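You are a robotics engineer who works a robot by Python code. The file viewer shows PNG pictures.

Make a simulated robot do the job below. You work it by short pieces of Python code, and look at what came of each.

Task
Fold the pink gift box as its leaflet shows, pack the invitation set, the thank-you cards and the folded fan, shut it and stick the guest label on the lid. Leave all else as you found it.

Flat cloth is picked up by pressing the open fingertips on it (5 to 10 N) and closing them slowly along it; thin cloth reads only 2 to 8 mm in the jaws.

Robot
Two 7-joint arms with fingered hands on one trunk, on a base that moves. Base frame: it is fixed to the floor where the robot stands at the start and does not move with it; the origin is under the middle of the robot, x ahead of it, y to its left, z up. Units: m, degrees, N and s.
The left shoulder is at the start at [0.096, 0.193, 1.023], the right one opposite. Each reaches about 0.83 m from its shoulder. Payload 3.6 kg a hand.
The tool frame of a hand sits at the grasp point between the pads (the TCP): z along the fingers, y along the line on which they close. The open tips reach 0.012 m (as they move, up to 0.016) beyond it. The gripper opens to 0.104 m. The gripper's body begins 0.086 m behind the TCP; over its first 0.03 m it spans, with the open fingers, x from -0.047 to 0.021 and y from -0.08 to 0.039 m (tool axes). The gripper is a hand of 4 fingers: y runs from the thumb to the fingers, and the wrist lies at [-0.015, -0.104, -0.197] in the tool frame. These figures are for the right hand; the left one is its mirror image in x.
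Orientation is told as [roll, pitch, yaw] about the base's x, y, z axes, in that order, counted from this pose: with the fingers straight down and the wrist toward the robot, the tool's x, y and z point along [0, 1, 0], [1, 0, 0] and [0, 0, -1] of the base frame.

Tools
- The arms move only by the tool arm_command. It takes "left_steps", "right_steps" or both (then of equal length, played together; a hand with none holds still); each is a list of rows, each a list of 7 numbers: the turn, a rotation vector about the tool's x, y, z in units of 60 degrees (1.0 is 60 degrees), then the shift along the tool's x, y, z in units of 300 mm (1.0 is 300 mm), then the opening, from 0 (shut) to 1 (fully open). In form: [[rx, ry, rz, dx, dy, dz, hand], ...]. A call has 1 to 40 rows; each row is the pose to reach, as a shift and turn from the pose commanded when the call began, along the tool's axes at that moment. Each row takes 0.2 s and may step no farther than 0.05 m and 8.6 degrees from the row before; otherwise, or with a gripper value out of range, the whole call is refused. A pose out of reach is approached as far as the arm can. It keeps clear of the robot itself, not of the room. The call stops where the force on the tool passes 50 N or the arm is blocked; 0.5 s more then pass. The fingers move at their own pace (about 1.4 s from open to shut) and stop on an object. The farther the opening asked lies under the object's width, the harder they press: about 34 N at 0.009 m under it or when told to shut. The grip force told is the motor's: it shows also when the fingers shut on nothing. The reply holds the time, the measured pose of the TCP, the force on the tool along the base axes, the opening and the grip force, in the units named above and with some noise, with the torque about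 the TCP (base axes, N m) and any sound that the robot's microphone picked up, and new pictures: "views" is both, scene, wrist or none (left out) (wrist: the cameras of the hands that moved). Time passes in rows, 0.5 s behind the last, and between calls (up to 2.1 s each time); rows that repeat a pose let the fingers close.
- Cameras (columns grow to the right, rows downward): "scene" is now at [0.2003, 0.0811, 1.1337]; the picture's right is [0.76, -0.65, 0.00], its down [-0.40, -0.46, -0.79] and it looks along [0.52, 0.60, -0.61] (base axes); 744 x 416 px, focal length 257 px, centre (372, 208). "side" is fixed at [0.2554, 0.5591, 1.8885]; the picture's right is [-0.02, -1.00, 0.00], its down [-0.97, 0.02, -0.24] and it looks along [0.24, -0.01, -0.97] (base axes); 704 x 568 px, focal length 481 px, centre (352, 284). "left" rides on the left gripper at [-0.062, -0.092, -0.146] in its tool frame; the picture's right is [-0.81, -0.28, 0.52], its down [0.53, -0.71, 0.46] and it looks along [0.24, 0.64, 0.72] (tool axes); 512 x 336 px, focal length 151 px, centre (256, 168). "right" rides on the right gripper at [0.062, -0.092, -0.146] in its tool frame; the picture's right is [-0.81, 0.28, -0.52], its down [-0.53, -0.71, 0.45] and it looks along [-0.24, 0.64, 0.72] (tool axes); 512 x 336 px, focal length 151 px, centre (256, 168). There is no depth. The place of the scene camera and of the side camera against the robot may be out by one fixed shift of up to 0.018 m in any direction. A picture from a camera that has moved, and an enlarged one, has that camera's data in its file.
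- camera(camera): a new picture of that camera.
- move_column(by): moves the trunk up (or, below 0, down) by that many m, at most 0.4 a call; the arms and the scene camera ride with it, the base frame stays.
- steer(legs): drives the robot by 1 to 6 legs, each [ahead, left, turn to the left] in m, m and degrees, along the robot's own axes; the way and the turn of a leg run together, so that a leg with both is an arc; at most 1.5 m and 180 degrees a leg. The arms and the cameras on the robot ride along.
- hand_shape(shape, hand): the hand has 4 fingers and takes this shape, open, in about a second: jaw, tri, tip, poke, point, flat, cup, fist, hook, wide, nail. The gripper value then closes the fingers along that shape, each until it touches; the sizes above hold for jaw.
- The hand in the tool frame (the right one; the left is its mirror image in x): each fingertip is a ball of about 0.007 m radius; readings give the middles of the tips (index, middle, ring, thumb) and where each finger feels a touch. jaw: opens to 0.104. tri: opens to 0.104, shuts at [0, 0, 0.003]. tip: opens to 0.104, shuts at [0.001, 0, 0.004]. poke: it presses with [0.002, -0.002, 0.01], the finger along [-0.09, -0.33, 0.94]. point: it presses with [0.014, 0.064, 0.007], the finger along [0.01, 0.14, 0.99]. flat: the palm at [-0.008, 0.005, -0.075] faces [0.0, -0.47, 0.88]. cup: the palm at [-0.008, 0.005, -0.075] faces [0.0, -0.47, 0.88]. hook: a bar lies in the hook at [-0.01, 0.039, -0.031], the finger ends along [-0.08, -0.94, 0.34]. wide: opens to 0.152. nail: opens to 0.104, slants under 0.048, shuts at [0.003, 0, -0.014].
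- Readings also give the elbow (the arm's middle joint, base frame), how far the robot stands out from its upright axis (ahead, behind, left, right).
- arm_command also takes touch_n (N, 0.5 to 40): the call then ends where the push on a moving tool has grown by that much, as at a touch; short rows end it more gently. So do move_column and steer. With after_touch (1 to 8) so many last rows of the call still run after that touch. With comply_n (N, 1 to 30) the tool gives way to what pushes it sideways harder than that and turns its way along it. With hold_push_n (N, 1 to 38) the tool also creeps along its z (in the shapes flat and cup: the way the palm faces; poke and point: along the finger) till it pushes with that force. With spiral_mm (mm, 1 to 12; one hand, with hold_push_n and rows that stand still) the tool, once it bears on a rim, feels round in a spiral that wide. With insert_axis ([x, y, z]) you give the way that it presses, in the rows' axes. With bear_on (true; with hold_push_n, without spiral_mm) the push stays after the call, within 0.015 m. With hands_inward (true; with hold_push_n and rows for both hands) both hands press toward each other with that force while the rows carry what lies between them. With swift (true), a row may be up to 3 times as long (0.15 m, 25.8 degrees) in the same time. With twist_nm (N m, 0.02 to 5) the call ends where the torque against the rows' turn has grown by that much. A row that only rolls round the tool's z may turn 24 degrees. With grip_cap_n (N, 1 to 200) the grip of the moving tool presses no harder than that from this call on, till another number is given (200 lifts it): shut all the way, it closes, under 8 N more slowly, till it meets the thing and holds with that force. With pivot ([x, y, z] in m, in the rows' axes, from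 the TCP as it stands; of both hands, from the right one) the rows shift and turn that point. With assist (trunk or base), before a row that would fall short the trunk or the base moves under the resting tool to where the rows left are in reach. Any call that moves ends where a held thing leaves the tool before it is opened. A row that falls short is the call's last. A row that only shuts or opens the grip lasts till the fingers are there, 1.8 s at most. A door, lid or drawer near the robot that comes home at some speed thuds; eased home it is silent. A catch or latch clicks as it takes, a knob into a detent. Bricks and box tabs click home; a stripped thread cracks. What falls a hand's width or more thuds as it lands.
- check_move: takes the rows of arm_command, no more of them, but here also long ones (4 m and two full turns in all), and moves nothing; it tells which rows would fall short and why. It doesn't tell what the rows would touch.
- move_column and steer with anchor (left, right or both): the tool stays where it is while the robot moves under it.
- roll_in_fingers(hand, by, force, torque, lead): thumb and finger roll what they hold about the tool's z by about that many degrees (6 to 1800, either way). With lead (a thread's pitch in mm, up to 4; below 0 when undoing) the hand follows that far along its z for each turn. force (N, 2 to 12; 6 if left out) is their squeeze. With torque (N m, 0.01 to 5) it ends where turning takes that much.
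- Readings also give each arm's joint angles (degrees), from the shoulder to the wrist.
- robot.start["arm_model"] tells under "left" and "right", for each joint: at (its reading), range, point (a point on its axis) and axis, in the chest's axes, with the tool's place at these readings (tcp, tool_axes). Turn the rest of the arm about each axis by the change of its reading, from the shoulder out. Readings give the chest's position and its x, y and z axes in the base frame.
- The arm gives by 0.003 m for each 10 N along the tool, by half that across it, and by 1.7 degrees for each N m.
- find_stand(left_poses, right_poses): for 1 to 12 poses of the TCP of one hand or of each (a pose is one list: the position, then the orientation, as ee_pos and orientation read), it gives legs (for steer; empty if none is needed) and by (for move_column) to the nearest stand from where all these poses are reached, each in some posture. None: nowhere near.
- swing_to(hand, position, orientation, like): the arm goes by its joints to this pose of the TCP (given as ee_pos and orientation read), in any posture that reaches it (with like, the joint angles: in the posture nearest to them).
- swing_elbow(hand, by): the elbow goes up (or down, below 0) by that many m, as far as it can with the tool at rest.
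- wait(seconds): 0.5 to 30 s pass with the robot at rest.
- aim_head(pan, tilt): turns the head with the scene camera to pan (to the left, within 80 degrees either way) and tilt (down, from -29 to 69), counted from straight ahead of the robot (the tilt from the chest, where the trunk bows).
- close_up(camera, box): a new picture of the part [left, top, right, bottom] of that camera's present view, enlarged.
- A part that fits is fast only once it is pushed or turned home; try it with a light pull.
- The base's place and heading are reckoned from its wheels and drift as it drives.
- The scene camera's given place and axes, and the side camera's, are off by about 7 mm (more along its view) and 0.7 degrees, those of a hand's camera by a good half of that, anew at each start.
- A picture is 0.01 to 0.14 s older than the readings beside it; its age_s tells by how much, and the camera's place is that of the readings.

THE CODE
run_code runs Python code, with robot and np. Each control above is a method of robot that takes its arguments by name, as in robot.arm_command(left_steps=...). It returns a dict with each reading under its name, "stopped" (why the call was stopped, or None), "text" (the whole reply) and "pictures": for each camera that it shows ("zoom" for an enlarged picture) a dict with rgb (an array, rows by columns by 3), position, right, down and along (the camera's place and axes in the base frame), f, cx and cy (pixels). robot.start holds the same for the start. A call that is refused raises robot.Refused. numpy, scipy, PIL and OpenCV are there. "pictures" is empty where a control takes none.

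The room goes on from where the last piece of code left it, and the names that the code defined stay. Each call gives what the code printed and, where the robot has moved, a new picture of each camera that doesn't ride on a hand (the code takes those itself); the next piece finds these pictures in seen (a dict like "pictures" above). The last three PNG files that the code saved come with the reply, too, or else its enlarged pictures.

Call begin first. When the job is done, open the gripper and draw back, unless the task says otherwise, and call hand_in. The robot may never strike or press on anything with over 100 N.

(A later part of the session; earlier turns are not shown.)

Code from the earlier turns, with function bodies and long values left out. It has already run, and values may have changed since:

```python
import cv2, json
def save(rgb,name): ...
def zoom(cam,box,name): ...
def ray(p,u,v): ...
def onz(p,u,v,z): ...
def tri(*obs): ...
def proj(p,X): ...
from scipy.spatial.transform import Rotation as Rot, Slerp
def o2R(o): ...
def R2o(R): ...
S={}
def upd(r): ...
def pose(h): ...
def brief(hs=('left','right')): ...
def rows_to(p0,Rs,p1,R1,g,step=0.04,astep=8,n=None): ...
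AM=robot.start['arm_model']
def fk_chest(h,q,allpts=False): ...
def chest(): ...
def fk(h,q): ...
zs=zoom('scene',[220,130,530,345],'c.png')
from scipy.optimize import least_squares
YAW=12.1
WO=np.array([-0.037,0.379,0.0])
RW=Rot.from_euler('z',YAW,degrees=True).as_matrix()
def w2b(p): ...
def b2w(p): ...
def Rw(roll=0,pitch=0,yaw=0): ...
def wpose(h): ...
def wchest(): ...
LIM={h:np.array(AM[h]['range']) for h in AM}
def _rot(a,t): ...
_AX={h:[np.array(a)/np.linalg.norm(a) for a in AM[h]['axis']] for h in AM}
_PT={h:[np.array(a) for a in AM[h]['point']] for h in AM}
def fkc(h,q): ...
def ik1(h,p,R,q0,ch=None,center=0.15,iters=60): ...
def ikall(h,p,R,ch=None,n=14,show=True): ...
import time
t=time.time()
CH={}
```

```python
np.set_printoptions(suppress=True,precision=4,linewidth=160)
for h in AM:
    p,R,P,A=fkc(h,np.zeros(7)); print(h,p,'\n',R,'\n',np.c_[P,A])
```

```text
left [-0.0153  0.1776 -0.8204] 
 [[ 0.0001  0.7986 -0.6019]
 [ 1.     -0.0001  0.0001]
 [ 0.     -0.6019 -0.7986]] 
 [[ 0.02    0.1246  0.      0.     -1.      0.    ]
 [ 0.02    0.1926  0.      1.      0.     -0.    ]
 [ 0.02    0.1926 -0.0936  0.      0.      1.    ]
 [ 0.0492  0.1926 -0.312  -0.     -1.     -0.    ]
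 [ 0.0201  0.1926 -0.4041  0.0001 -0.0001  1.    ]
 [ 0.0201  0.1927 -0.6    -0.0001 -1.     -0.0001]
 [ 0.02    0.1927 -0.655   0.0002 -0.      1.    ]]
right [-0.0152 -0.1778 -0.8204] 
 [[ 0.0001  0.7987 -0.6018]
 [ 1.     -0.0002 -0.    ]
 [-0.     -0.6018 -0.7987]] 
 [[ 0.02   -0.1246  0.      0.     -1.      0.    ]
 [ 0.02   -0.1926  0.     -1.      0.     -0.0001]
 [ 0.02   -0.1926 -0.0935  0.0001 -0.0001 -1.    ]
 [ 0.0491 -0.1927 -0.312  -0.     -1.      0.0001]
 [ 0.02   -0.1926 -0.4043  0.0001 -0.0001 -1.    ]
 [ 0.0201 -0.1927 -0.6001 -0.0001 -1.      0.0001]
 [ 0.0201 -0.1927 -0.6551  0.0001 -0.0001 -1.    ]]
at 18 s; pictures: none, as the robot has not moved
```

```python
Z0={h:fkc(h,np.zeros(7)) for h in AM}
def aik(h,p,R,ch=None,npsi=72):
    c,C=ch or wchest(); s=1 if h=='left' else -1
    pc=C.T@(np.array(p)-c);Rc=C.T@R
    p0,Rt0,P0,_=Z0[h]; Sh=P0[1];E0=P0[3];W0=P0[5]
    wt=Rt0.T@(W0-p0); W=pc+Rc@wt; d=np.linalg.norm(W-Sh)
    a=E0-Sh;b=W0-E0
    qs=np.radians(np.linspace(12,160,149))
    ws=a[None]+np.c_[b[0]*np.cos(qs)-b[2]*np.sin(qs),0*qs+b[1],b[0]*np.sin(qs)+b[2]*np.cos(qs)]
    ds=np.linalg.norm(ws,axis=1)
    if d>ds[0] or d<ds[-1]: return np.zeros((0,7)),np.zeros(0),np.zeros((0,3))
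    q4=np.interp(-d,-ds,qs); R4=Rot.from_euler('y',-q4).as_matrix(); w=a+R4@b
    n=(W-Sh)/d; w=w/np.linalg.norm(w); ax=np.cross(w,n); ang=np.arctan2(np.linalg.norm(ax),w@n)
    Ra=Rot.from_rotvec(ax/np.linalg.norm(ax)*ang)
    Rs=Rot.from_rotvec(np.outer(np.linspace(0,2*np.pi,npsi,endpoint=False),n))*Ra
    e=Rs.as_euler('YXZ',degrees=True)
    Rw_=(Rs*Rot.from_matrix(R4)).inv()*Rot.from_matrix(Rc@Rt0.T)
    f=Rw_.as_euler('ZYZ',degrees=True)
    el=c+(Sh+Rs.apply(a))@C.T
    wr=lambda x:(x+180)%360-180
    Q=[];
    for e_ in (e,np.c_[e[:,0]+180,180-e[:,1],e[:,2]+180]):
        for f_ in (f,np.c_[f[:,0]+180,-f[:,1],f[:,2]+180]):
            Q.append(wr(np.c_[-e_[:,0],s*e_[:,1],s*e_[:,2],np.full(npsi,np.degrees(q4)),s*f_[:,0],-f_[:,1],s*f_[:,2]]))
    Q=np.vstack(Q);lo,hi=LIM[h].T
    m=np.minimum(Q-lo,hi-Q).min(1)
    return Q,m,np.vstack([el]*4)
import warnings; warnings.filterwarnings('ignore')
def best(h,p,R,ch=None):
    Q,m,el=aik(h,p,R,ch)
    if len(m)==0: return None,-99,None
    ok=(Q[:,1]<110)&(Q[:,1]>0)
    m=np.where(ok,m,-98)
    i=m.argmax();return Q[i],m[i],el[i]
print(best('left',[0.45,0.1,0.77],Rw(),CH[0.15]))
CH[0.0]=(np.array([0.0816,0.004,1.034]),Rot.from_euler('y',36.8,degrees=True).as_matrix())
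for key in (0.0,0.15,0.215,0.28):
  for o in ((0,0,0),(0,-30,0),(0,0,90),(0,0,-90),(0,0,45),(0,0,-45)):
    print(key,o,[[int(best('right',[x,-0.12,z],Rw(*o),CH[key])[1]) for x in (0.3,0.4,0.5,0.6,0.7,0.8)] for z in (0.77,0.85,0.95)])
```

```text
(array([ 27.3885,   2.2321, -17.7994, 119.7969,  -9.168 , -83.0899,  16.7311]), np.float64(24.203110676980145), array([0.0925, 0.2008, 0.8558]))
0.0 (0, 0, 0) [[-99, -6, 14, 37, 50, 10], [-99, -7, 13, 36, 43, 18], [-15, 0, 18, 28, 34, -99]]
0.0 (0, -30, 0) [[-99, -12, 3, 22, 45, 49], [-99, -99, -3, 17, 41, 51], [-99, -99, -3, 17, 40, 49]]
0.0 (0, 0, 90) [[-3, 17, 41, 47, -99, -99], [-4, 16, 41, 40, -99, -99], [2, 22, 35, 31, -99, -99]]
0.0 (0, 0, -90) [[3, 21, 20, 19, -99, -99], [3, 12, 13, 16, -99, -99], [2, 2, 4, 9, -99, -99]]
0.0 (0, 0, 45) [[-99, 0, 22, 47, 53, -99], [-99, 0, 21, 46, 48, -99], [-11, 6, 26, 39, 39, -99]]
0.0 (0, 0, -45) [[-11, 3, 23, 28, 36, -99], [-12, 2, 16, 23, 30, -99], [-5, 5, 9, 14, 22, -99]]
0.15 (0, 0, 0) [[0, 14, 32, 56, 41, -99], [-11, 4, 24, 48, 47, -99], [-99, -1, 19, 44, 49, -99]]
0.15 (0, -30, 0) [[9, 16, 29, 48, 50, -99], [-6, 1, 16, 36, 56, 37], [-99, -12, 5, 26, 51, 44]]
0.15 (0, 0, 90) [[16, 36, 59, 37, -99, -99], [7, 28, 53, 50, -99, -99], [1, 23, 48, 46, -99, -99]]
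0.15 (0, 0, -90) [[17, 21, 23, 23, -99, -99], [12, 21, 21, 22, -99, -99], [7, 21, 20, 18, -99, -99]]
0.15 (0, 0, 45) [[4, 20, 41, 60, -99, -99], [-6, 11, 33, 59, 39, -99], [-14, 5, 28, 55, 47, -99]]
0.15 (0, 0, -45) [[8, 20, 27, 35, -98, -99], [-2, 13, 25, 32, 31, -99], [-8, 8, 26, 29, 33, -99]]
0.215 (0, 0, 0) [[15, 29, 47, 50, -99, -99], [1, 16, 36, 56, 37, -99], [-12, 5, 26, 51, 44, -99]]
0.215 (0, -30, 0) [[26, 33, 47, 53, 37, -99], [8, 17, 31, 51, 48, -99], [-10, 0, 16, 37, 55, 32]]
0.215 (0, 0, 90) [[31, 51, 57, -99, -99, -99], [19, 39, 60, 21, -99, -99], [9, 30, 52, 44, -99, -99]]
0.215 (0, 0, -90) [[18, 23, 26, -99, -99, -99], [19, 21, 23, -98, -99, -99], [13, 20, 20, 21, -99, -99]]
0.215 (0, 0, 45) [[19, 35, 56, 50, -99, -99], [5, 23, 44, 58, -99, -99], [-6, 13, 35, 62, 27, -99]]
0.215 (0, 0, -45) [[22, 23, 33, 36, -99, -99], [9, 20, 29, 37, -99, -99], [-2, 14, 27, 33, 27, -99]]
0.28 (0, 0, 0) [[34, 49, 51, 20, -99, -99], [18, 34, 56, 44, -99, -99], [2, 20, 42, 51, -99, -99]]
0.28 (0, -30, 0) [[45, 55, 51, 35, -99, -99], [26, 36, 52, 49, -99, -99], [5, 17, 34, 56, 43, -99]]
0.28 (0, 0, 90) [[53, 58, -99, -99, -99, -99], [37, 60, 44, -99, -99, -99], [23, 47, 54, -99, -99, -99]]
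0.28 (0, 0, -90) [[24, 27, -99, -99, -99, -99], [20, 23, 25, -99, -99, -99], [19, 20, 22, -99, -99, -99]]
0.28 (0, 0, 45) [[39, 57, 53, -99, -99, -99], [23, 41, 61, 30, -99, -99], [8, 28, 52, 51, -99, -99]]
0.28 (0, 0, -45) [[31, 32, 37, -99, -99, -99], [23, 27, 35, 27, -99, -99], [11, 23, 30, 37, -99, -99]]
at 18 s; pictures: none, as the robot has not moved
```

```python
def fkw(h,q):
    c,C=wchest();p,R,P,A=fkc(h,q);return c+C@p,C@R,c+P@C.T
def swing(h,p,R,like=None,dry=False):
    if like is None: like,m,el=best(h,p,R)
    q0=np.array(S[h+'_joint angles'])
    if dry:
        print(h,np.round(like))
        for t in np.linspace(0,1,6):
            pp,RR,P=fkw(h,q0+(like-q0)*t);print('  ',pp.round(2),'wr',P[5].round(2),'el',P[3].round(2))
        return
    r=upd(robot.swing_to(hand=h,position=list(map(float,w2b(p))),orientation=list(map(float,R2o(RW@R))),like=list(map(float,like))));return r
swing('left',[0.48,0.2,1.05],Rw(),dry=True)
swing('right',[0.48,-0.2,1.05],Rw(),dry=True)
```

```text
left [ 53.  47. -44. 114.  38. -84.  47.]
   [0.21 0.54 1.29] wr [0.11 0.56 1.48] el [-0.03  0.5   1.24]
   [0.27 0.52 1.21] wr [0.18 0.55 1.42] el [-0.    0.49  1.2 ]
   [0.34 0.47 1.15] wr [0.26 0.5  1.35] el [0.04 0.48 1.17]
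   [0.4 0.4 1.1] wr [0.33 0.42 1.31] el [0.08 0.46 1.16]
   [0.45 0.3  1.07] wr [0.37 0.32 1.27] el [0.13 0.44 1.15]
   [0.48 0.2  1.05] wr [0.38 0.22 1.25] el [0.18 0.41 1.16]
right [ 105.   56. -111.  114.   51.  -59.   72.]
   [ 0.34 -0.09  1.28] wr [ 0.24 -0.1   1.48] el [ 0.26 -0.36  1.36]
   [0.26 0.02 1.26] wr [ 0.28 -0.1   1.44] el [ 0.25 -0.38  1.35]
   [0.27 0.09 1.33] wr [ 0.32 -0.12  1.4 ] el [ 0.24 -0.39  1.35]
   [0.42 0.07 1.34] wr [ 0.35 -0.14  1.35] el [ 0.23 -0.41  1.34]
   [ 0.53 -0.05  1.21] wr [ 0.37 -0.17  1.3 ] el [ 0.22 -0.42  1.33]
   [ 0.48 -0.2   1.05] wr [ 0.38 -0.22  1.25] el [ 0.2  -0.43  1.32]
at 18 s; pictures: none, as the robot has not moved
```

```python
def best(h,p,R,ch=None):
    Q,m,el=aik(h,p,R,ch)
    if len(m)==0: return None,-99,None
    lo,hi=LIM[h].T; M=np.minimum(Q-lo,hi-Q)
    cost=np.exp(-np.clip(M,-60,200)/15).sum(1)+np.where((Q[:,1]<110)&(Q[:,1]>8),0,50)+0.1*(Q[:,2]/90)**2
    i=cost.argmin();return Q[i],m[i],el[i]
swing('right',[0.48,-0.2,1.05],Rw(),dry=True)
swing('left',[0.48,0.2,1.05],Rw()); brief(['left'])
try:
    swing('right',[0.48,-0.2,1.05],Rw()); brief(['right'])
except robot.Refused as e: print('refused',e)
```

```text
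right [ 69.  56. -65. 114.  45. -75.  56.]
   [ 0.34 -0.09  1.28] wr [ 0.24 -0.1   1.48] el [ 0.26 -0.36  1.36]
   [0.26 0.04 1.29] wr [ 0.28 -0.12  1.45] el [ 0.25 -0.38  1.33]
   [0.29 0.08 1.41] wr [ 0.32 -0.14  1.41] el [ 0.24 -0.39  1.3 ]
   [0.46 0.02 1.42] wr [ 0.35 -0.16  1.36] el [ 0.23 -0.41  1.27]
   [ 0.56 -0.09  1.25] wr [ 0.37 -0.19  1.3 ] el [ 0.21 -0.42  1.24]
   [ 0.48 -0.2   1.05] wr [ 0.38 -0.22  1.25] el [ 0.18 -0.43  1.22]
left [0.3898, 0.6752, 1.0503] [0.1, 0.1, 11.9] F [-0.3, 0.1, -0.1] w 0.1035 0.1 J [66.4, 53.6, -62.6, 113.9, 43.6, -76.7, 55.9]
right [0.4735, 0.2837, 1.049] [0.2, -0.1, 12.1] F [0.1, 0.3, -1.2] w 0.1037 0.1 J [65.9, 54.9, -61.8, 114.1, 44.1, -75.9, 55.2]
at 26 s; pictures: scene, side
```

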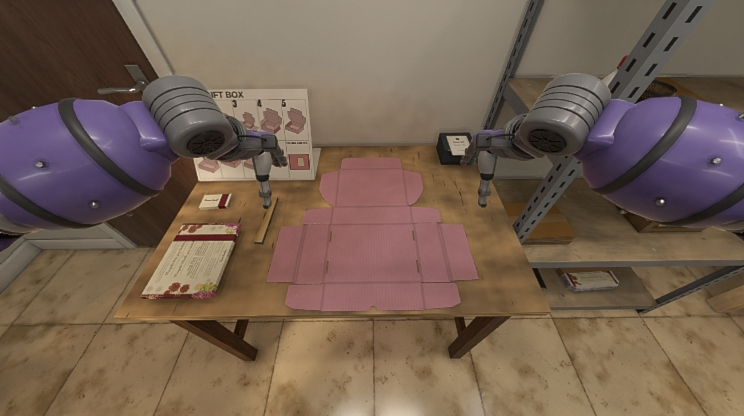

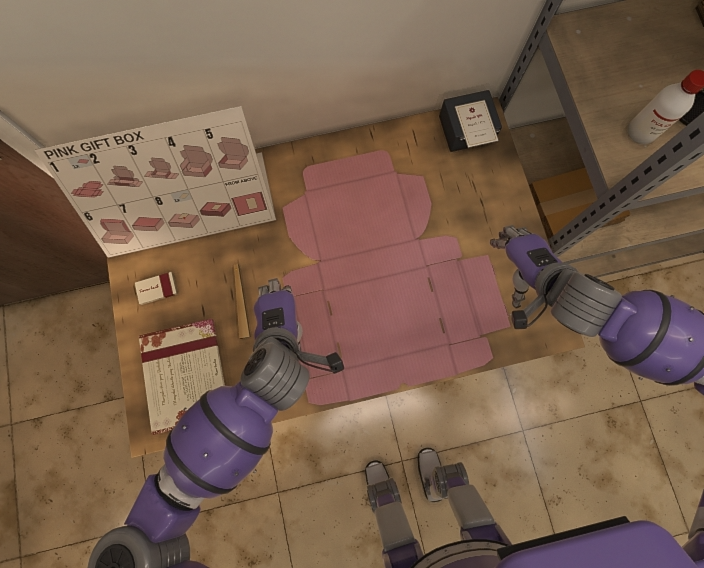

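```python
G={'left':1.0,'right':1.0}
CMD={}
def sync(h=None):
    for k in ([h] if h else ['left','right']): CMD[k]=wpose(k)
def interp(p0,Ra,p1,R1,n):
    rv=Rot.from_matrix(R1@Ra.T).as_rotvec()
    return [(p0+(np.array(p1)-p0)*k/n,Rot.from_rotvec(rv*k/n).as_matrix()@Ra) for k in range(1,n+1)]
def nsteps(p0,Ra,p1,R1,step,astep):
    return max(1,int(np.ceil(np.linalg.norm(np.array(p1)-p0)/step-1e-6)),int(np.ceil(np.degrees(Rot.from_matrix(R1@Ra.T).magnitude())/astep-1e-6)))
def torows(h,poses):
    p0,Ra=CMD[h];rows=[]
    for e in poses:
        p,R=e[0],e[1]; g=e[2] if len(e)>2 else G[h]
        rows.append([float(x) for x in list(Rot.from_matrix(Ra.T@R).as_rotvec(degrees=True)/60)+list(Ra.T@(np.array(p)-p0)/0.3)+[g]])
    return rows
def play(paths,check=True,keep=False,**kw):
    """paths: {hand:[(p,R[,g]),...]} in W; splits in calls of 40 rows"""
    n=max(len(v) for v in paths.values())
    paths={h:list(v)+[v[-1]]*(n-len(v)) for h,v in paths.items()}
    i=0
    while i<n:
        j=min(n,i+40)
        # keep the turn of one call under 170 deg
        for h,v in paths.items():
            for k in range(i,j):
                if np.degrees(Rot.from_matrix(CMD[h][1].T@v[k][1]).magnitude())>120: j=min(j,k);break
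        a={h+'_steps':torows(h,v[i:j]) for h,v in paths.items()}
        if check:
            t=robot.check_move(**a)['text']
            if 'fall short' in t: print('CHECK:',t); raise RuntimeError('would fall short')
        r=upd(robot.arm_command(**a,**kw))
        for h,v in paths.items():
            e=v[j-1]
            if len(e)>2: G[h]=e[2]
            m=wpose(h)
            if keep and not r['stopped'] and np.linalg.norm(m[0]-e[0])<0.012: CMD[h]=(np.array(e[0],float),e[1])
            else: CMD[h]=m
        if r['stopped']: print('stopped:',r['stopped']); return r
        i=j
    return r
def line(h,p=None,R=None,g=None,step=0.035,astep=7,start=None,n=None):
    p0,Ra=start[:2] if start is not None else CMD[h]
    p=p0 if p is None else np.array(p,float); R=Ra if R is None else R
    n=n or nsteps(p0,Ra,p,R,step,astep)
    return [(a,b,G[h] if g is None else g) for a,b in interp(p0,Ra,p,R,n)]
def go(h,p=None,R=None,g=None,step=0.035,astep=7,n=None,**kw):
    return play({h:line(h,p,R,g,step,astep,n=n)},**kw)
def wb(hs=('left','right')):
    for h in hs:
        p,R=wpose(h); print(h,p.round(4),R2o(R).round(1),'F',(RW.T@np.array(S[h+'_force'])).round(1),'w',S[h+'_grip_width'],S[h+'_gripper_force'],'J',np.round(S[h+'_joint angles']).astype(int))
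    for k in S['text'].split('\n'):
        if 'sound' in k or 'touch' in k or 'heard' in k: print(k)
def shape(h,s):
    r=upd(robot.hand_shape(shape=s,hand=h)); G[h]=1.0; sync(h); return r
def column(by):
    r=upd(robot.move_column(by=by)); sync(); return r
column(-0.1); wb()
shape('right','nail'); print(S['right_fingertips'])
go('right',[0.45,-0.08,0.98],Rw(0,0,90),g=0.4); wb(['right']); print(S['right_fingertips'])
r=robot.camera(camera='scene'); sc=r['pictures']['scene']
c=proj(sc,w2b(wpose('right')[0])); print(c)
zoom('scene',[int(c[0]-90),int(c[1]-70),int(c[0]+90),int(c[1]+30)],'a.png')
r=robot.camera(camera='right'); save(r['pictures']['right']['rgb'],'b.png')
```

```text
left [0.4802 0.1999 0.9519] [-0.2  0.1 -0.2] F [0.6 0.6 0. ] w 0.1035 0.1 J [ 60  48 -34 127  37 -92  48]
right [ 0.4807 -0.2014  0.9514] [ 0.2  0.1 -0.2] F [-0.  -0.2  0.1] w 0.1037 0.0 J [ 60  50 -33 127  38 -91  48]
[[0.0, 0.0581, 0.0023], [-0.0088, -0.0046, -0.0432], [-0.0255, -0.0084, -0.0515], [-0.0002, -0.059, 0.0013]]
right [ 0.4493 -0.0773  0.978 ] [-0.2  0.  90.2] F [-0.3 -0.6 -1.1] w 0.0421 0.1 J [ 76  38 -42 107  88 -88 -36]
[[0.0012, 0.0278, -0.013], [-0.0095, -0.004, -0.0468], [-0.0253, -0.0063, -0.0564], [0.0009, -0.0285, -0.0153]]
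[422.1056 204.5801]
at 32 s; pictures: scene, side, a.png, b.png
```

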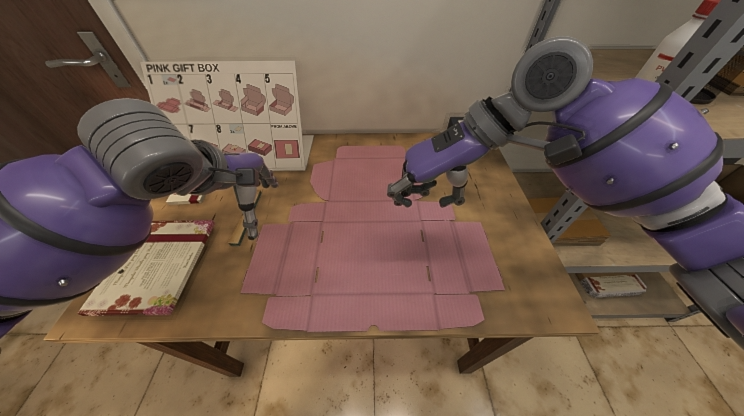

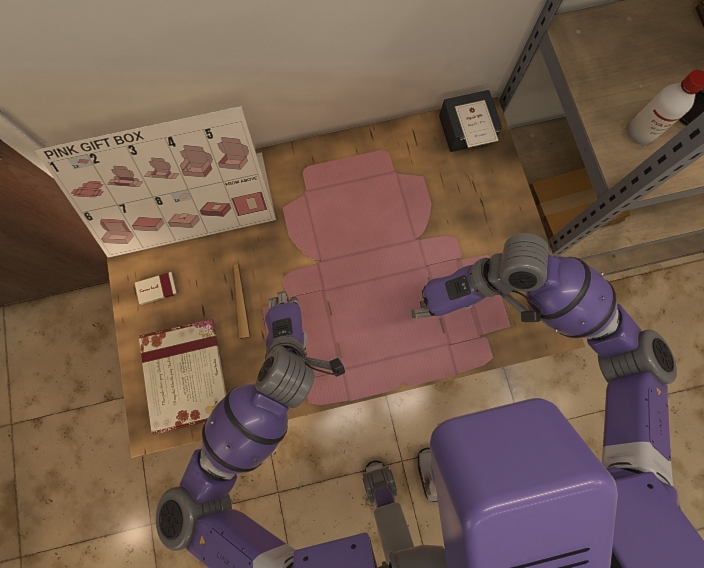

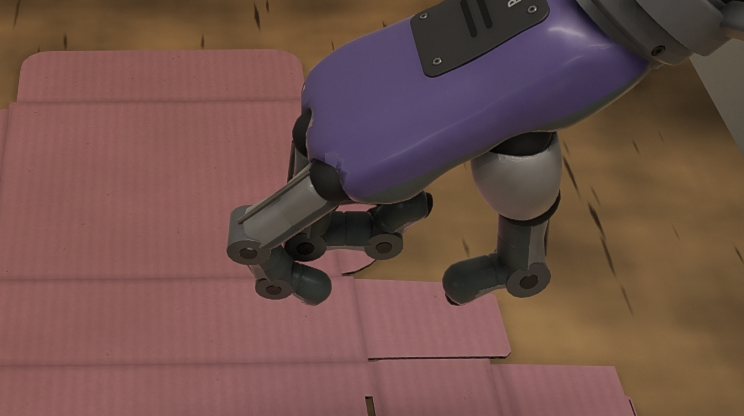

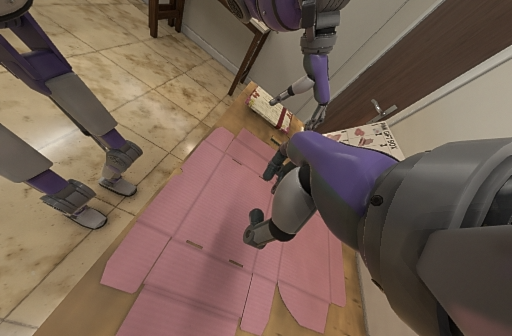

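```python
def zoomat(cam,pw,half,name=None,asp=None):
    p=robot.camera(camera=cam)['pictures'][cam]; c=proj(p,w2b(pw)); H,W_=p['rgb'].shape[:2]
    hx=half;hy=half*H/W_
    x0=int(np.clip(c[0]-hx,0,W_-2*hx));y0=int(np.clip(c[1]-hy,0,H-2*hy))
    z=robot.close_up(camera=cam,box=[x0,y0,int(x0+2*hx),int(y0+2*hy)])['pictures']['zoom']
    if name: save(z['rgb'],name)
    return z
Rt=Rot.from_euler('y',40,degrees=True).as_matrix()@Rw(0,0,90)
print(best('right',[0.42,-0.03,1.03],Rt))
go('right',[0.42,-0.03,1.03],Rt); wb(['right'])
z1=zoomat('scene',wpose('right')[0],62,'a.png')
def tips(h): 
    p,R=wpose(h); return p+np.array(S[h+'_fingertips'])@R.T
print([proj(z1,w2b(t)).round(1) for t in tips('right')], z1['f'], np.linalg.norm(w2b(tips('right')[0])-z1['position']))
```

```text
(array([101.6177,  30.0654, -73.1409,  78.3991, 128.3635, -90.2971, -26.828 ]), np.float64(24.702864883249333), array([ 0.3377, -0.3197,  1.1423]))
right [ 0.4188 -0.0316  1.03  ] [40.   0.3 90. ] F [-1.5 -0.6  0.5] w 0.0421 0.0 J [  88   23  -48   79  112 -104  -18]
[array([257.4, 159.1]), array([392.8,   9.2]), array([395.9, -31.1]), array([502.3, 147.8])] 1544.4 0.35664977190890723
at 34 s; pictures: scene, side, a.png
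```

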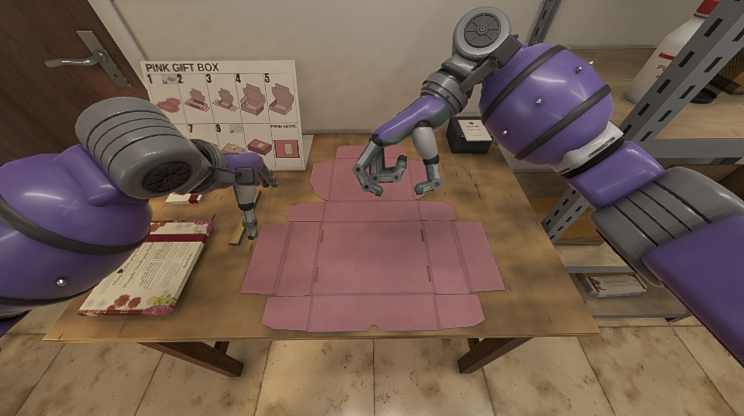

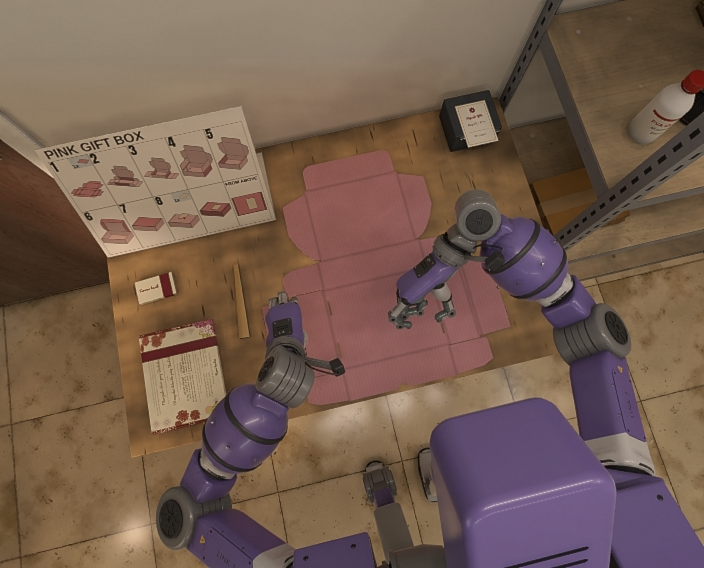

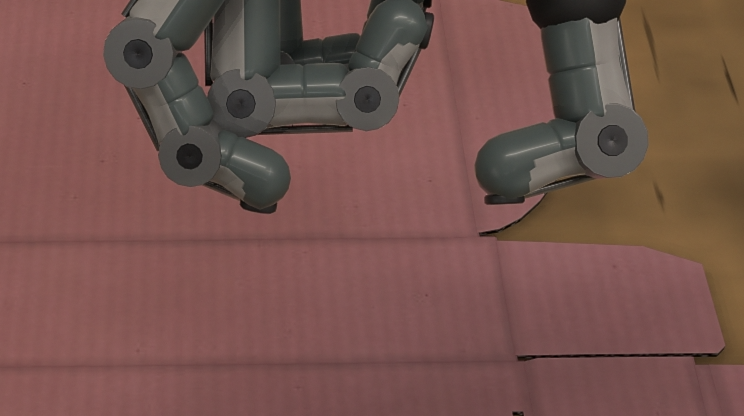

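```python
VIEWS=[]
def grab(cam,box=None):
    if box is None: p=robot.camera(camera=cam)['pictures'][cam]
    else: p=robot.close_up(camera=cam,box=[int(b) for b in box])['pictures']['zoom']
    d=dict(cam=cam,rgb=np.array(p['rgb']),o=b2w(p['position']),M=RW.T@np.array([p['right'],p['down'],p['along']]).T,f=p['f'],cx=p['cx'],cy=p['cy'])
    return d
CAL={c:np.zeros(6) for c in('left','right','scene','side')}
def campose(d,cal=None):
    x=CAL[d['cam']] if cal is None else cal
    return d['o']+d['M']@x[:3], d['M']@Rot.from_rotvec(x[3:]).as_matrix()
def P(d,X,cal=None):
    o,M=campose(d,cal);Y=(np.array(X,float)-o)@M
    return np.stack([d['cx']+d['f']*Y[...,0]/Y[...,2],d['cy']+d['f']*Y[...,1]/Y[...,2]],-1)
def RAY(d,u,v,cal=None):
    o,M=campose(d,cal);r=np.stack([(np.array(u,float)-d['cx'])/d['f'],(np.array(v,float)-d['cy'])/d['f'],np.ones(np.shape(u))],-1)@M.T
    return o,r/np.linalg.norm(r,axis=-1,keepdims=True)
def ONZ(d,u,v,z,cal=None):
    o,r=RAY(d,u,v,cal);return o+r*((z-o[2])/r[...,2])[...,None]
def TRI(*obs):
    A=np.zeros((3,3));b=np.zeros(3)
    for d,u,v in obs:
        o,r=RAY(d,u,v);M=np.eye(3)-np.outer(r,r);A+=M;b+=M@o
    x=np.linalg.solve(A,b)
    return x,np.round([np.linalg.norm(np.cross(x-RAY(*ob)[0],RAY(*ob)[1])) for ob in obs],4)
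def zat(cam,pw,half,name=None):
    d=grab(cam);c=P(d,pw);H,W_=d['rgb'].shape[:2];hx=min(half,W_//2);hy=hx*H/W_
    x0=int(np.clip(c[0]-hx,0,W_-2*hx));y0=int(np.clip(c[1]-hy,0,H-2*hy))
    z=grab(cam,[x0,y0,x0+2*hx,y0+2*hy])
    if name: save(z['rgb'],name)
    return z
t=time.time()
go('right',[0.5,-0.25,0.97],Rw(0,0,20),g=1.0)
go('left',[0.5,0.25,0.97],Rw(0,0,-20),g=1.0)
VIEWS+=[zat('scene',[0.6,0,0.755],230),zat('scene',[0.5,0,0.755],140),zat('side',[0.6,0,0.755],200)]
for h,s in(('left',1),('right',-1)):
    for p,o in (([0.55,0.2,0.9],(0,0,0)),([0.62,0.12,0.88],(0,0,-60)),([0.48,0.14,0.9],(0,0,-95)),([0.65,0.2,0.93],(0,-25,10)),([0.55,0.1,0.88],(0,15,-20)),([0.5,0.25,0.97],(0,0,-20))):
        pp=[p[0],p[1]*s,p[2]];R=Rw(o[0]*s,o[1],o[2]*s)
        try: go(h,pp,R)
        except RuntimeError: continue
        robot.wait(seconds=0.5)
        VIEWS+=[grab(h),zat(h,[0.5,0,0.755],110),zat(h,[0.42,0.2*s,0.755],110)]
print(len(VIEWS),time.time()-t); wb()
def sheet(ims,cols,name,scale=1.0):
    ims=[cv2.resize(i,None,fx=scale,fy=scale,interpolation=cv2.INTER_AREA) for i in ims]
    H=max(i.shape[0] for i in ims);W_=max(i.shape[1] for i in ims);rows=(len(ims)+cols-1)//cols
    out=np.zeros((H*rows,W_*cols,3),np.uint8)
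    for k,i in enumerate(ims): out[k//cols*H:k//cols*H+i.shape[0],k%cols*W_:k%cols*W_+i.shape[1]]=i
    save(out,name)
sheet([v['rgb'] for v in VIEWS[3:21]],6,'a.png',0.5)
```

```text
39 69.97035646438599
left [0.4994 0.2515 0.972 ] [ -0.3   0.2 -19.7] F [-0.2  0.5  0.2] w 0.1035 0.1 J [ 52  41  -8 117  50 -92   9]
right [ 0.5013 -0.2526  0.9695] [ 0.2 -0.1 19.9] F [ 0.8  0.  -0.1] w 0.1038 0.0 J [ 56  54 -19 116  58 -80  15]
at 68 s; pictures: scene, side, a.png
```

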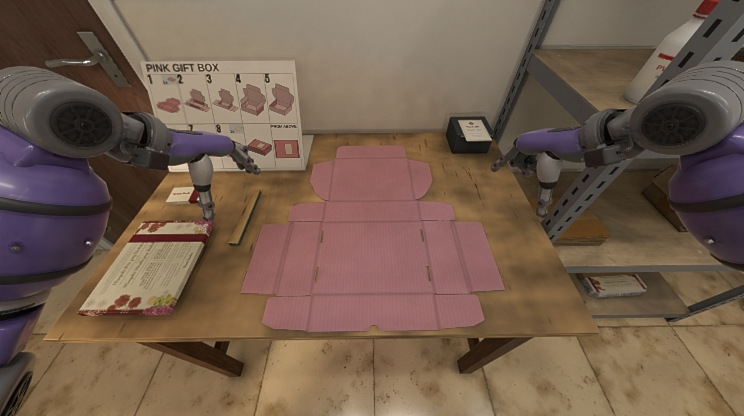

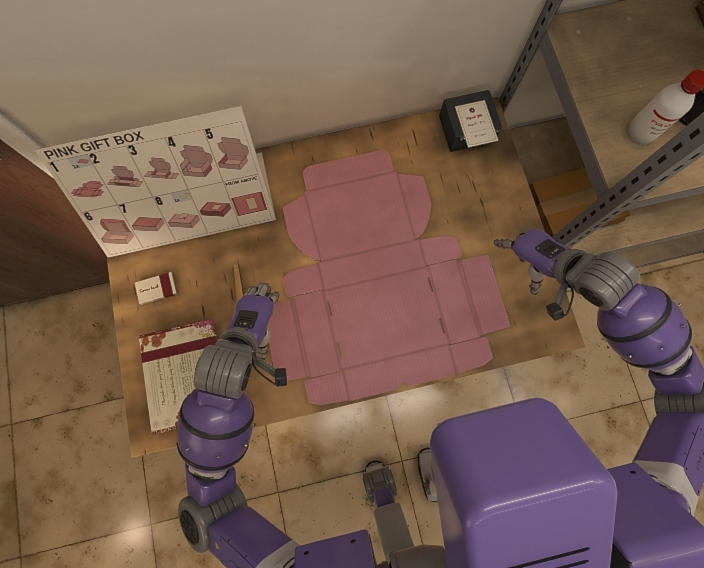

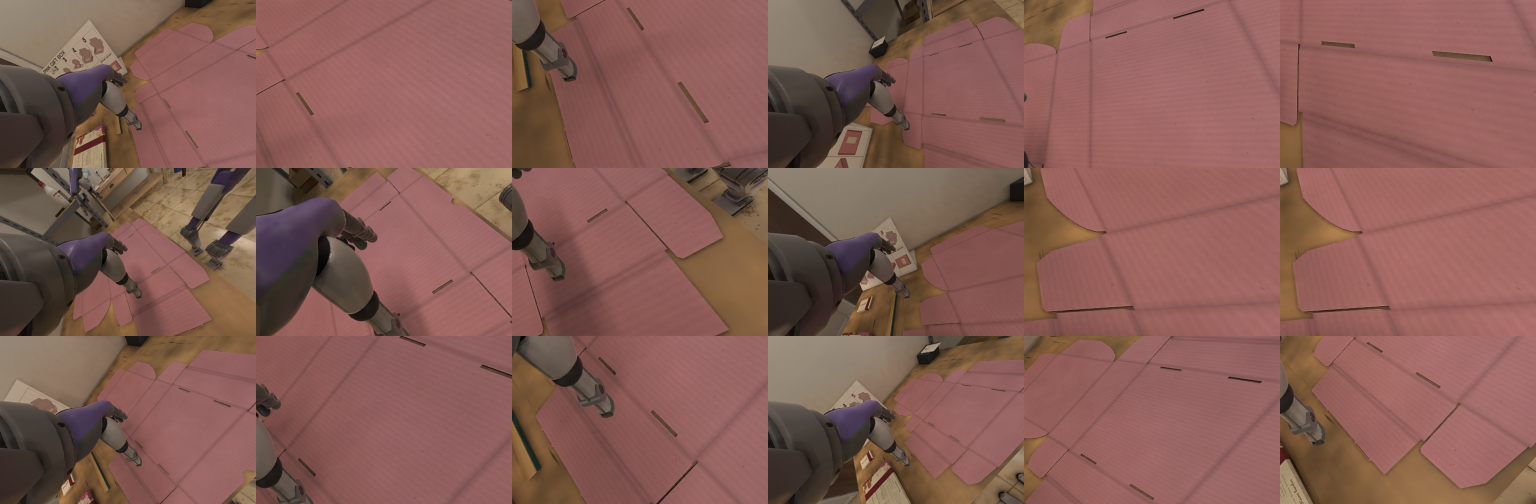

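```python
shape('right','poke'); print(S['right_fingertips'])
def touch(h,d,n=2.0,step=0.002,**kw):
    p,R=CMD[h]; return go(h,p+np.array(d,float),R,step=step,touch_n=n,**kw)
def meanF(h,t=0.5):
    upd(robot.wait(seconds=t)); return RW.T@np.array(S[h+'_mean force'])
for xy in ([0.68,-0.27],[0.62,-0.17],[0.48,-0.05],[0.48,-0.33]):
    go('right',xy+[0.80],Rw(0,0,20)); go('right',xy+[0.778],Rw(0,0,20))
    touch('right',[0,0,-0.035],n=2.0,step=0.001)
    F=meanF('right'); print(xy,wpose('right')[0],F.round(1),tips('right')[0])
    go('right',xy+[0.80])
print(S['text'])
```

```text
[[0.0018, 0.0035, 0.0048], [-0.009, -0.0025, -0.0451], [-0.0254, -0.0081, -0.0503], [0.01, 0.0014, -0.0396]]
stopped: stopped in row 11 (right hand): the force on the tool changed by as much as was asked; the commanded pose now lies on the row's line, as far along as the tool got
[0.68, -0.27] [ 0.6801 -0.2737  0.7711] [-0.1  0.2  1.6] [ 0.6795 -0.2719  0.7683]
stopped: stopped in row 8 (right hand): the force on the tool changed by as much as was asked; the commanded pose now lies on the row's line, as far along as the tool got
[0.62, -0.17] [ 0.6202 -0.1678  0.7733] [-0.1  0.4  0.4] [ 0.62   -0.1657  0.7703]
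stopped: stopped in row 9 (right hand): the force on the tool changed by as much as was asked; the commanded pose now lies on the row's line, as far along as the tool got
[0.48, -0.05] [ 0.483  -0.0522  0.7747] [-0.1 -0.4  1.3] [ 0.4824 -0.0501  0.7718]
stopped: stopped in row 9 (right hand): the force on the tool changed by as much as was asked; the commanded pose now lies on the row's line, as far along as the tool got
[0.48, -0.33] [ 0.4822 -0.3296  0.7709] [-0.2  0.1  0.3] [ 0.4816 -0.3272  0.7682]
time: 93.2
left_ee_pos: [0.3981, 0.7293, 0.9726]
left_orientation: [-0.3, 0.1, -7.6]
left_force: [-0.1, 0.4, 0.5]
left_moment: [0.03, 0.0, 0.0]
left_grip_width: 0.1035
left_gripper_force: 0.1
left_shape: jaw
left_fingertips: [[-0.0066, 0.0578, 0.0023], [0.0107, 0.0595, 0.0047], [0.0275, 0.0605, 0.0001], [-0.0004, -0.0589, 0.0019]]
left_joint angles: [51.6, 41.1, -8.0, 117.4, 49.7, -92.5, 8.7]
left_elbow: [0.0711, 0.8066, 0.9998]
right_ee_pos: [0.501, 0.1588, 0.8]
right_orientation: [-0.2, 0.1, 31.9]
right_force: [-0.2, -0.7, -0.6]
right_moment: [0.0, -0.02, 0.0]
right_grip_width: 0.0
right_gripper_force: 0.1
right_shape: poke
right_fingertips: [[0.0025, 0.0002, 0.0027], [-0.0092, -0.0046, -0.0468], [-0.0248, -0.0066, -0.0551], [0.0064, -0.0028, -0.0411]]
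right_joint angles: [31.8, 57.6, -18.6, 100.8, 56.8, -49.8, -1.1]
right_elbow: [0.1616, -0.0376, 1.0295]
right joints allow a turn about the tool's z of: [230.0, -160.0]
trunk travel left (down, up): [-0.432, 0.104]
robot x, y, heading: [-0.037, 0.3791, 12.1]
stands out: [0.579, 0.26, 0.471, 0.526]
chest position: [0.0045, 0.3923, 1.2105]
chest axes: [[0.8843, 0.1884, -0.4272], [-0.2083, 0.9781, 0.0], [0.4178, 0.089, 0.9042]]
head pan, tilt: [0.0, 50.0]
at 93 s; pictures: scene, side
```

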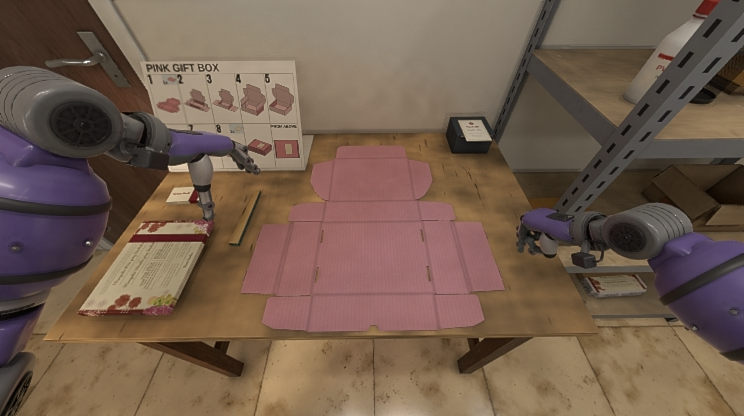

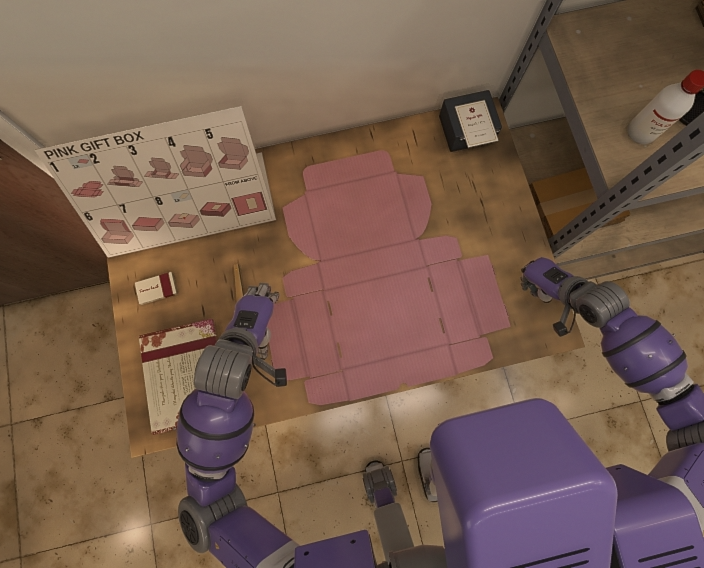

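```python
import re,ast
ZT=0.761; ZB=0.764
t=time.time()
r=robot.check_move(right_steps=[[0,0,0,0,0,0,0]]); print(r.keys(), r['text'],time.time()-t)
r=robot.check_move(right_steps=[[0,0,0,0,0,-0.5,0]]); print(r['text'],time.time()-t)
print(np.array([w2b(x) for x in tips('right')]))
def ortho(d,z=ZB,u0=0.28,u1=0.98,v0=-0.42,v1=0.42,res=0.001,cal=None):
    U,V=np.meshgrid(np.arange(u1,u0,-res),np.arange(v1,v0,-res),indexing='ij')
    X=np.stack([U,V,np.full_like(U,z)],-1);q=P(d,X,cal).astype(np.float32)
    o,M=campose(d,cal);front=((X-o)@M[:,2])>0.02
    q[~front]=-10
    return cv2.remap(d['rgb'],q[...,0],q[...,1],cv2.INTER_CUBIC)
sheet([ortho(VIEWS[i]) for i in (0,2,6,18,24,36)],3,'a.png',0.6)
```

```text
dict_keys(['stopped', 'text', 'every row is in reach', 'right fingertips at the last pose, as now bent (base frame)', 'pictures']) every row is in reach
right fingertips at the last pose, as now bent (base frame): [[0.501, 0.159, 0.798], [0.503, 0.148, 0.848], [0.509, 0.133, 0.856], [0.496, 0.161, 0.842]] 0.07456207275390625
every row is in reach
right fingertips at the last pose, as now bent (base frame): [[0.501, 0.16, 0.948], [0.504, 0.148, 0.998], [0.51, 0.133, 1.006], [0.497, 0.162, 0.992]] 0.16183876991271973
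[[0.4998 0.161  0.7973]
 [0.5019 0.1487 0.8468]
 [0.5085 0.1345 0.8552]
 [0.4952 0.1629 0.8411]]
at 93 s; pictures: scene, side, a.png
```

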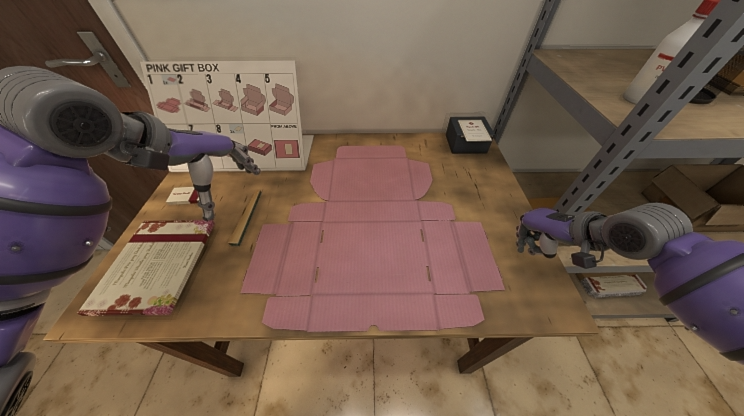

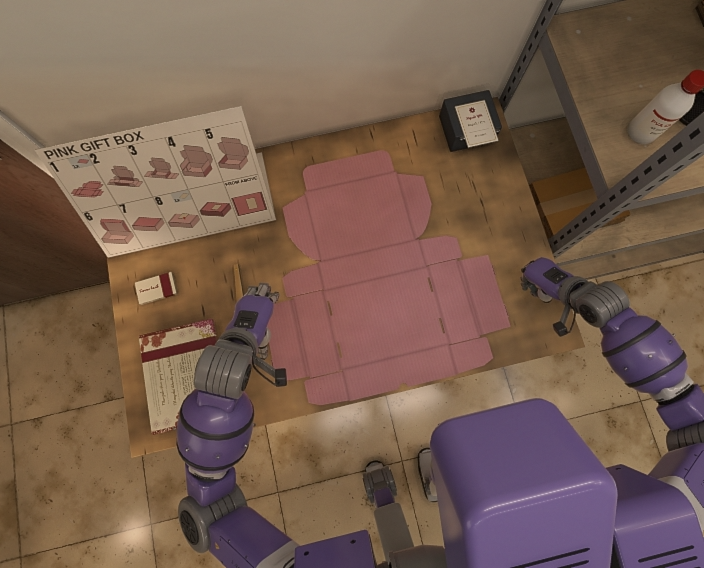

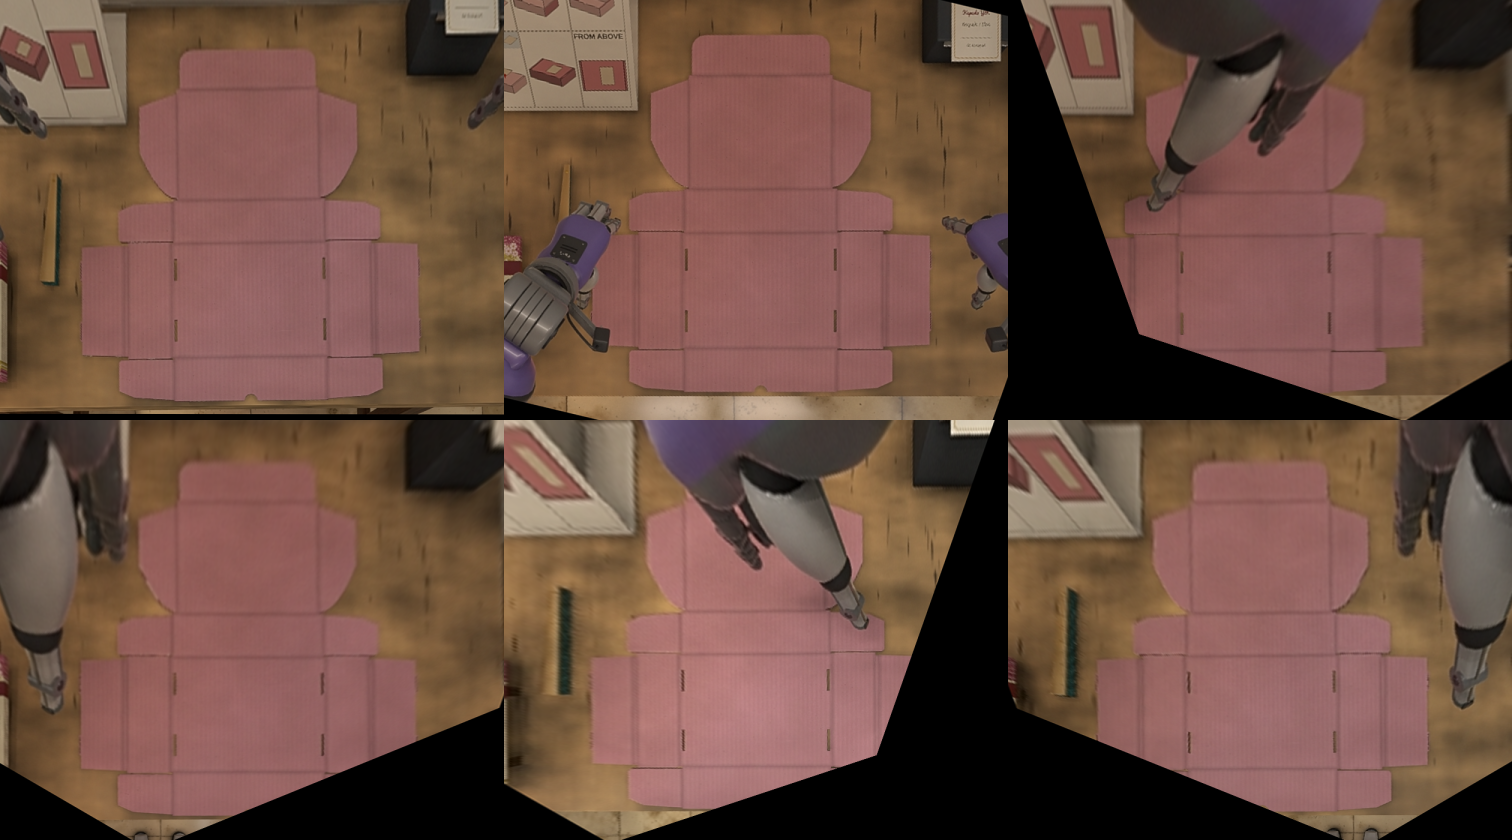

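```python
U1,V1,RES=0.98,0.42,0.001
def feat(im):
    f=im.astype(np.float32)+8
    a=np.log(f[...,2]/f[...,1]); b=np.log(f.mean(-1))
    a=cv2.GaussianBlur(a,(0,0),1.2); b=cv2.GaussianBlur(b,(0,0),1.2)-cv2.GaussianBlur(b,(0,0),7)
    return np.dstack([a,b*0.8]).astype(np.float32)
def match_all(VIEWS,ref,pts,hw=18,sr=24,thr=0.8):
    obs=[];fr=feat(ref)
    for vi,d in enumerate(VIEWS):
        im=ortho(d);fi=feat(im);valid=im.sum(-1)>0
        for pi,(x,y) in enumerate(pts):
            x0,y0,x1,y1=x-hw-sr,y-hw-sr,x+hw+sr+1,y+hw+sr+1
            x0=max(x0,0);y0=max(y0,0)
            reg=fi[y0:y1,x0:x1];T=fr[y-hw:y+hw+1,x-hw:x+hw+1]
            if reg.shape[0]<T.shape[0]+3 or T.shape[0]<2*hw+1: continue
            m=cv2.matchTemplate(reg,T,cv2.TM_CCOEFF_NORMED);_,mx,_,(ax,ay)=cv2.minMaxLoc(m)
            if mx<thr or ax in(0,m.shape[1]-1) or ay in(0,m.shape[0]-1): continue
            if not valid[y0+ay:y0+ay+2*hw+1,x0+ax:x0+ax+2*hw+1].all(): continue
            sx=0.5*(m[ay,ax-1]-m[ay,ax+1])/(m[ay,ax-1]-2*mx+m[ay,ax+1]);sy=0.5*(m[ay-1,ax]-m[ay+1,ax])/(m[ay-1,ax]-2*mx+m[ay+1,ax])
            X=np.array([U1-(y0+ay+sy+hw)*RES,V1-(x0+ax+sx+hw)*RES,ZB]);q=P(d,X)
            obs.append((vi,pi,q[0],q[1],mx))
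    return obs
ref=ortho(VIEWS[0])
pts=(np.array([(176,269),(324,267),(176,330),(324,328),(181,54),(313,53),(140,106),(357,105),(177,92),(318,91),(174,199),(324,197),(119,209),(379,208),(82,247),(417,243),(83,355),(419,351),(120,243),(380,241),(122,358),(381,355),(120,393),(382,390),(251,396)])/0.6).round().astype(int)
def ba(obs,VIEWS,cams,npts,zfix=True):
    def unpack(x): return {c:x[6*i:6*i+6] for i,c in enumerate(cams)},x[6*len(cams):-1].reshape(-1,2),x[-1]
    ob=np.array(obs)
    def res(x):
        cal,XY,z=unpack(x);out=[]
        for vi in np.unique(ob[:,0]).astype(int):
            o=ob[ob[:,0]==vi];d=VIEWS[vi]
            out.append(((ONZ(d,o[:,2],o[:,3],z,cal[d['cam']])[:,:2]-XY[o[:,1].astype(int)])*1000).ravel())
        for c in cams: out.append(cal[c]/np.r_[[0.02 if c in('scene','side') else 0.004]*3,[0.012]*3])
        out.append([(z-ZB)*(3000 if zfix else 30)])
        return np.concatenate(out)
    x0=np.r_[np.concatenate([CAL[c] for c in cams]),np.c_[U1-pts[:,1]*RES,V1-pts[:,0]*RES].ravel(),ZB]
    s=least_squares(res,x0,loss='soft_l1',f_scale=0.7,x_scale=0.001)
    return unpack(s.x),s.fun
cams=['left','right','scene','side']
for it in range(2):
    obs=match_all(VIEWS,ref,pts,sr=24 if it==0 else 24)
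    (cal,XY,z),f=ba(obs,VIEWS,cams,len(pts))
    print(len(obs),np.median(np.abs(f)),np.percentile(np.abs(f),90),z)
    for c in cams: CAL[c]=cal[c].copy(); print(c,(cal[c][:3]*1000).round(1),np.degrees(cal[c][3:]).round(2))
(cal2,XY2,z),f=ba(obs,VIEWS,cams,len(pts),zfix=False); print('free z',z,np.abs(XY2-XY).max())
print(XY)
sheet([ortho(VIEWS[i]) for i in (1,2)],2,'a.png',1)
```

```text
305 0.3635537803030331 1.3629409236004975 0.7641410394229831
left [-2.2 -0.2 -2.1] [ 0.16 -0.11 -0.14]
right [ 1.  -2.4 -7.7] [ 0.07 -0.13  0.24]
scene [-3.5 -1.2  1.6] [0.76 0.25 0.35]
side [-6.4  4.  -7.7] [-0.13 -0.26 -0.14]
304 0.36275140973883335 1.331261673736095 0.764127208782596
left [-2.3 -0.3 -2.2] [ 0.15 -0.11 -0.14]
right [ 0.9 -2.5 -7.8] [ 0.06 -0.11  0.24]
scene [-3.4 -1.4  1.5] [0.74 0.25 0.36]
side [-6.6  4.5 -7.7] [-0.11 -0.25 -0.15]
free z 0.764597877450484 0.00017953442143348042
[[ 0.5444  0.1286]
 [ 0.5455 -0.12  ]
 [ 0.4409  0.1291]
 [ 0.4423 -0.1189]
 [ 0.9119  0.1184]
 [ 0.9129 -0.1058]
 [ 0.8228  0.1889]
 [ 0.8223 -0.1787]
 [ 0.847   0.1258]
 [ 0.8455 -0.1134]
 [ 0.6628  0.1309]
 [ 0.6649 -0.1212]
 [ 0.6476  0.2242]
 [ 0.6449 -0.2142]
 [ 0.5826  0.2862]
 [ 0.5851 -0.2767]
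 [ 0.4     0.2854]
 [ 0.4028 -0.2774]
 [ 0.589   0.2224]
 [ 0.5885 -0.2145]
 [ 0.3943  0.2202]
 [ 0.3961 -0.2136]
 [ 0.3359  0.2232]
 [ 0.3379 -0.2151]
 [ 0.3304  0.0047]]
at 93 s; pictures: a.png
```

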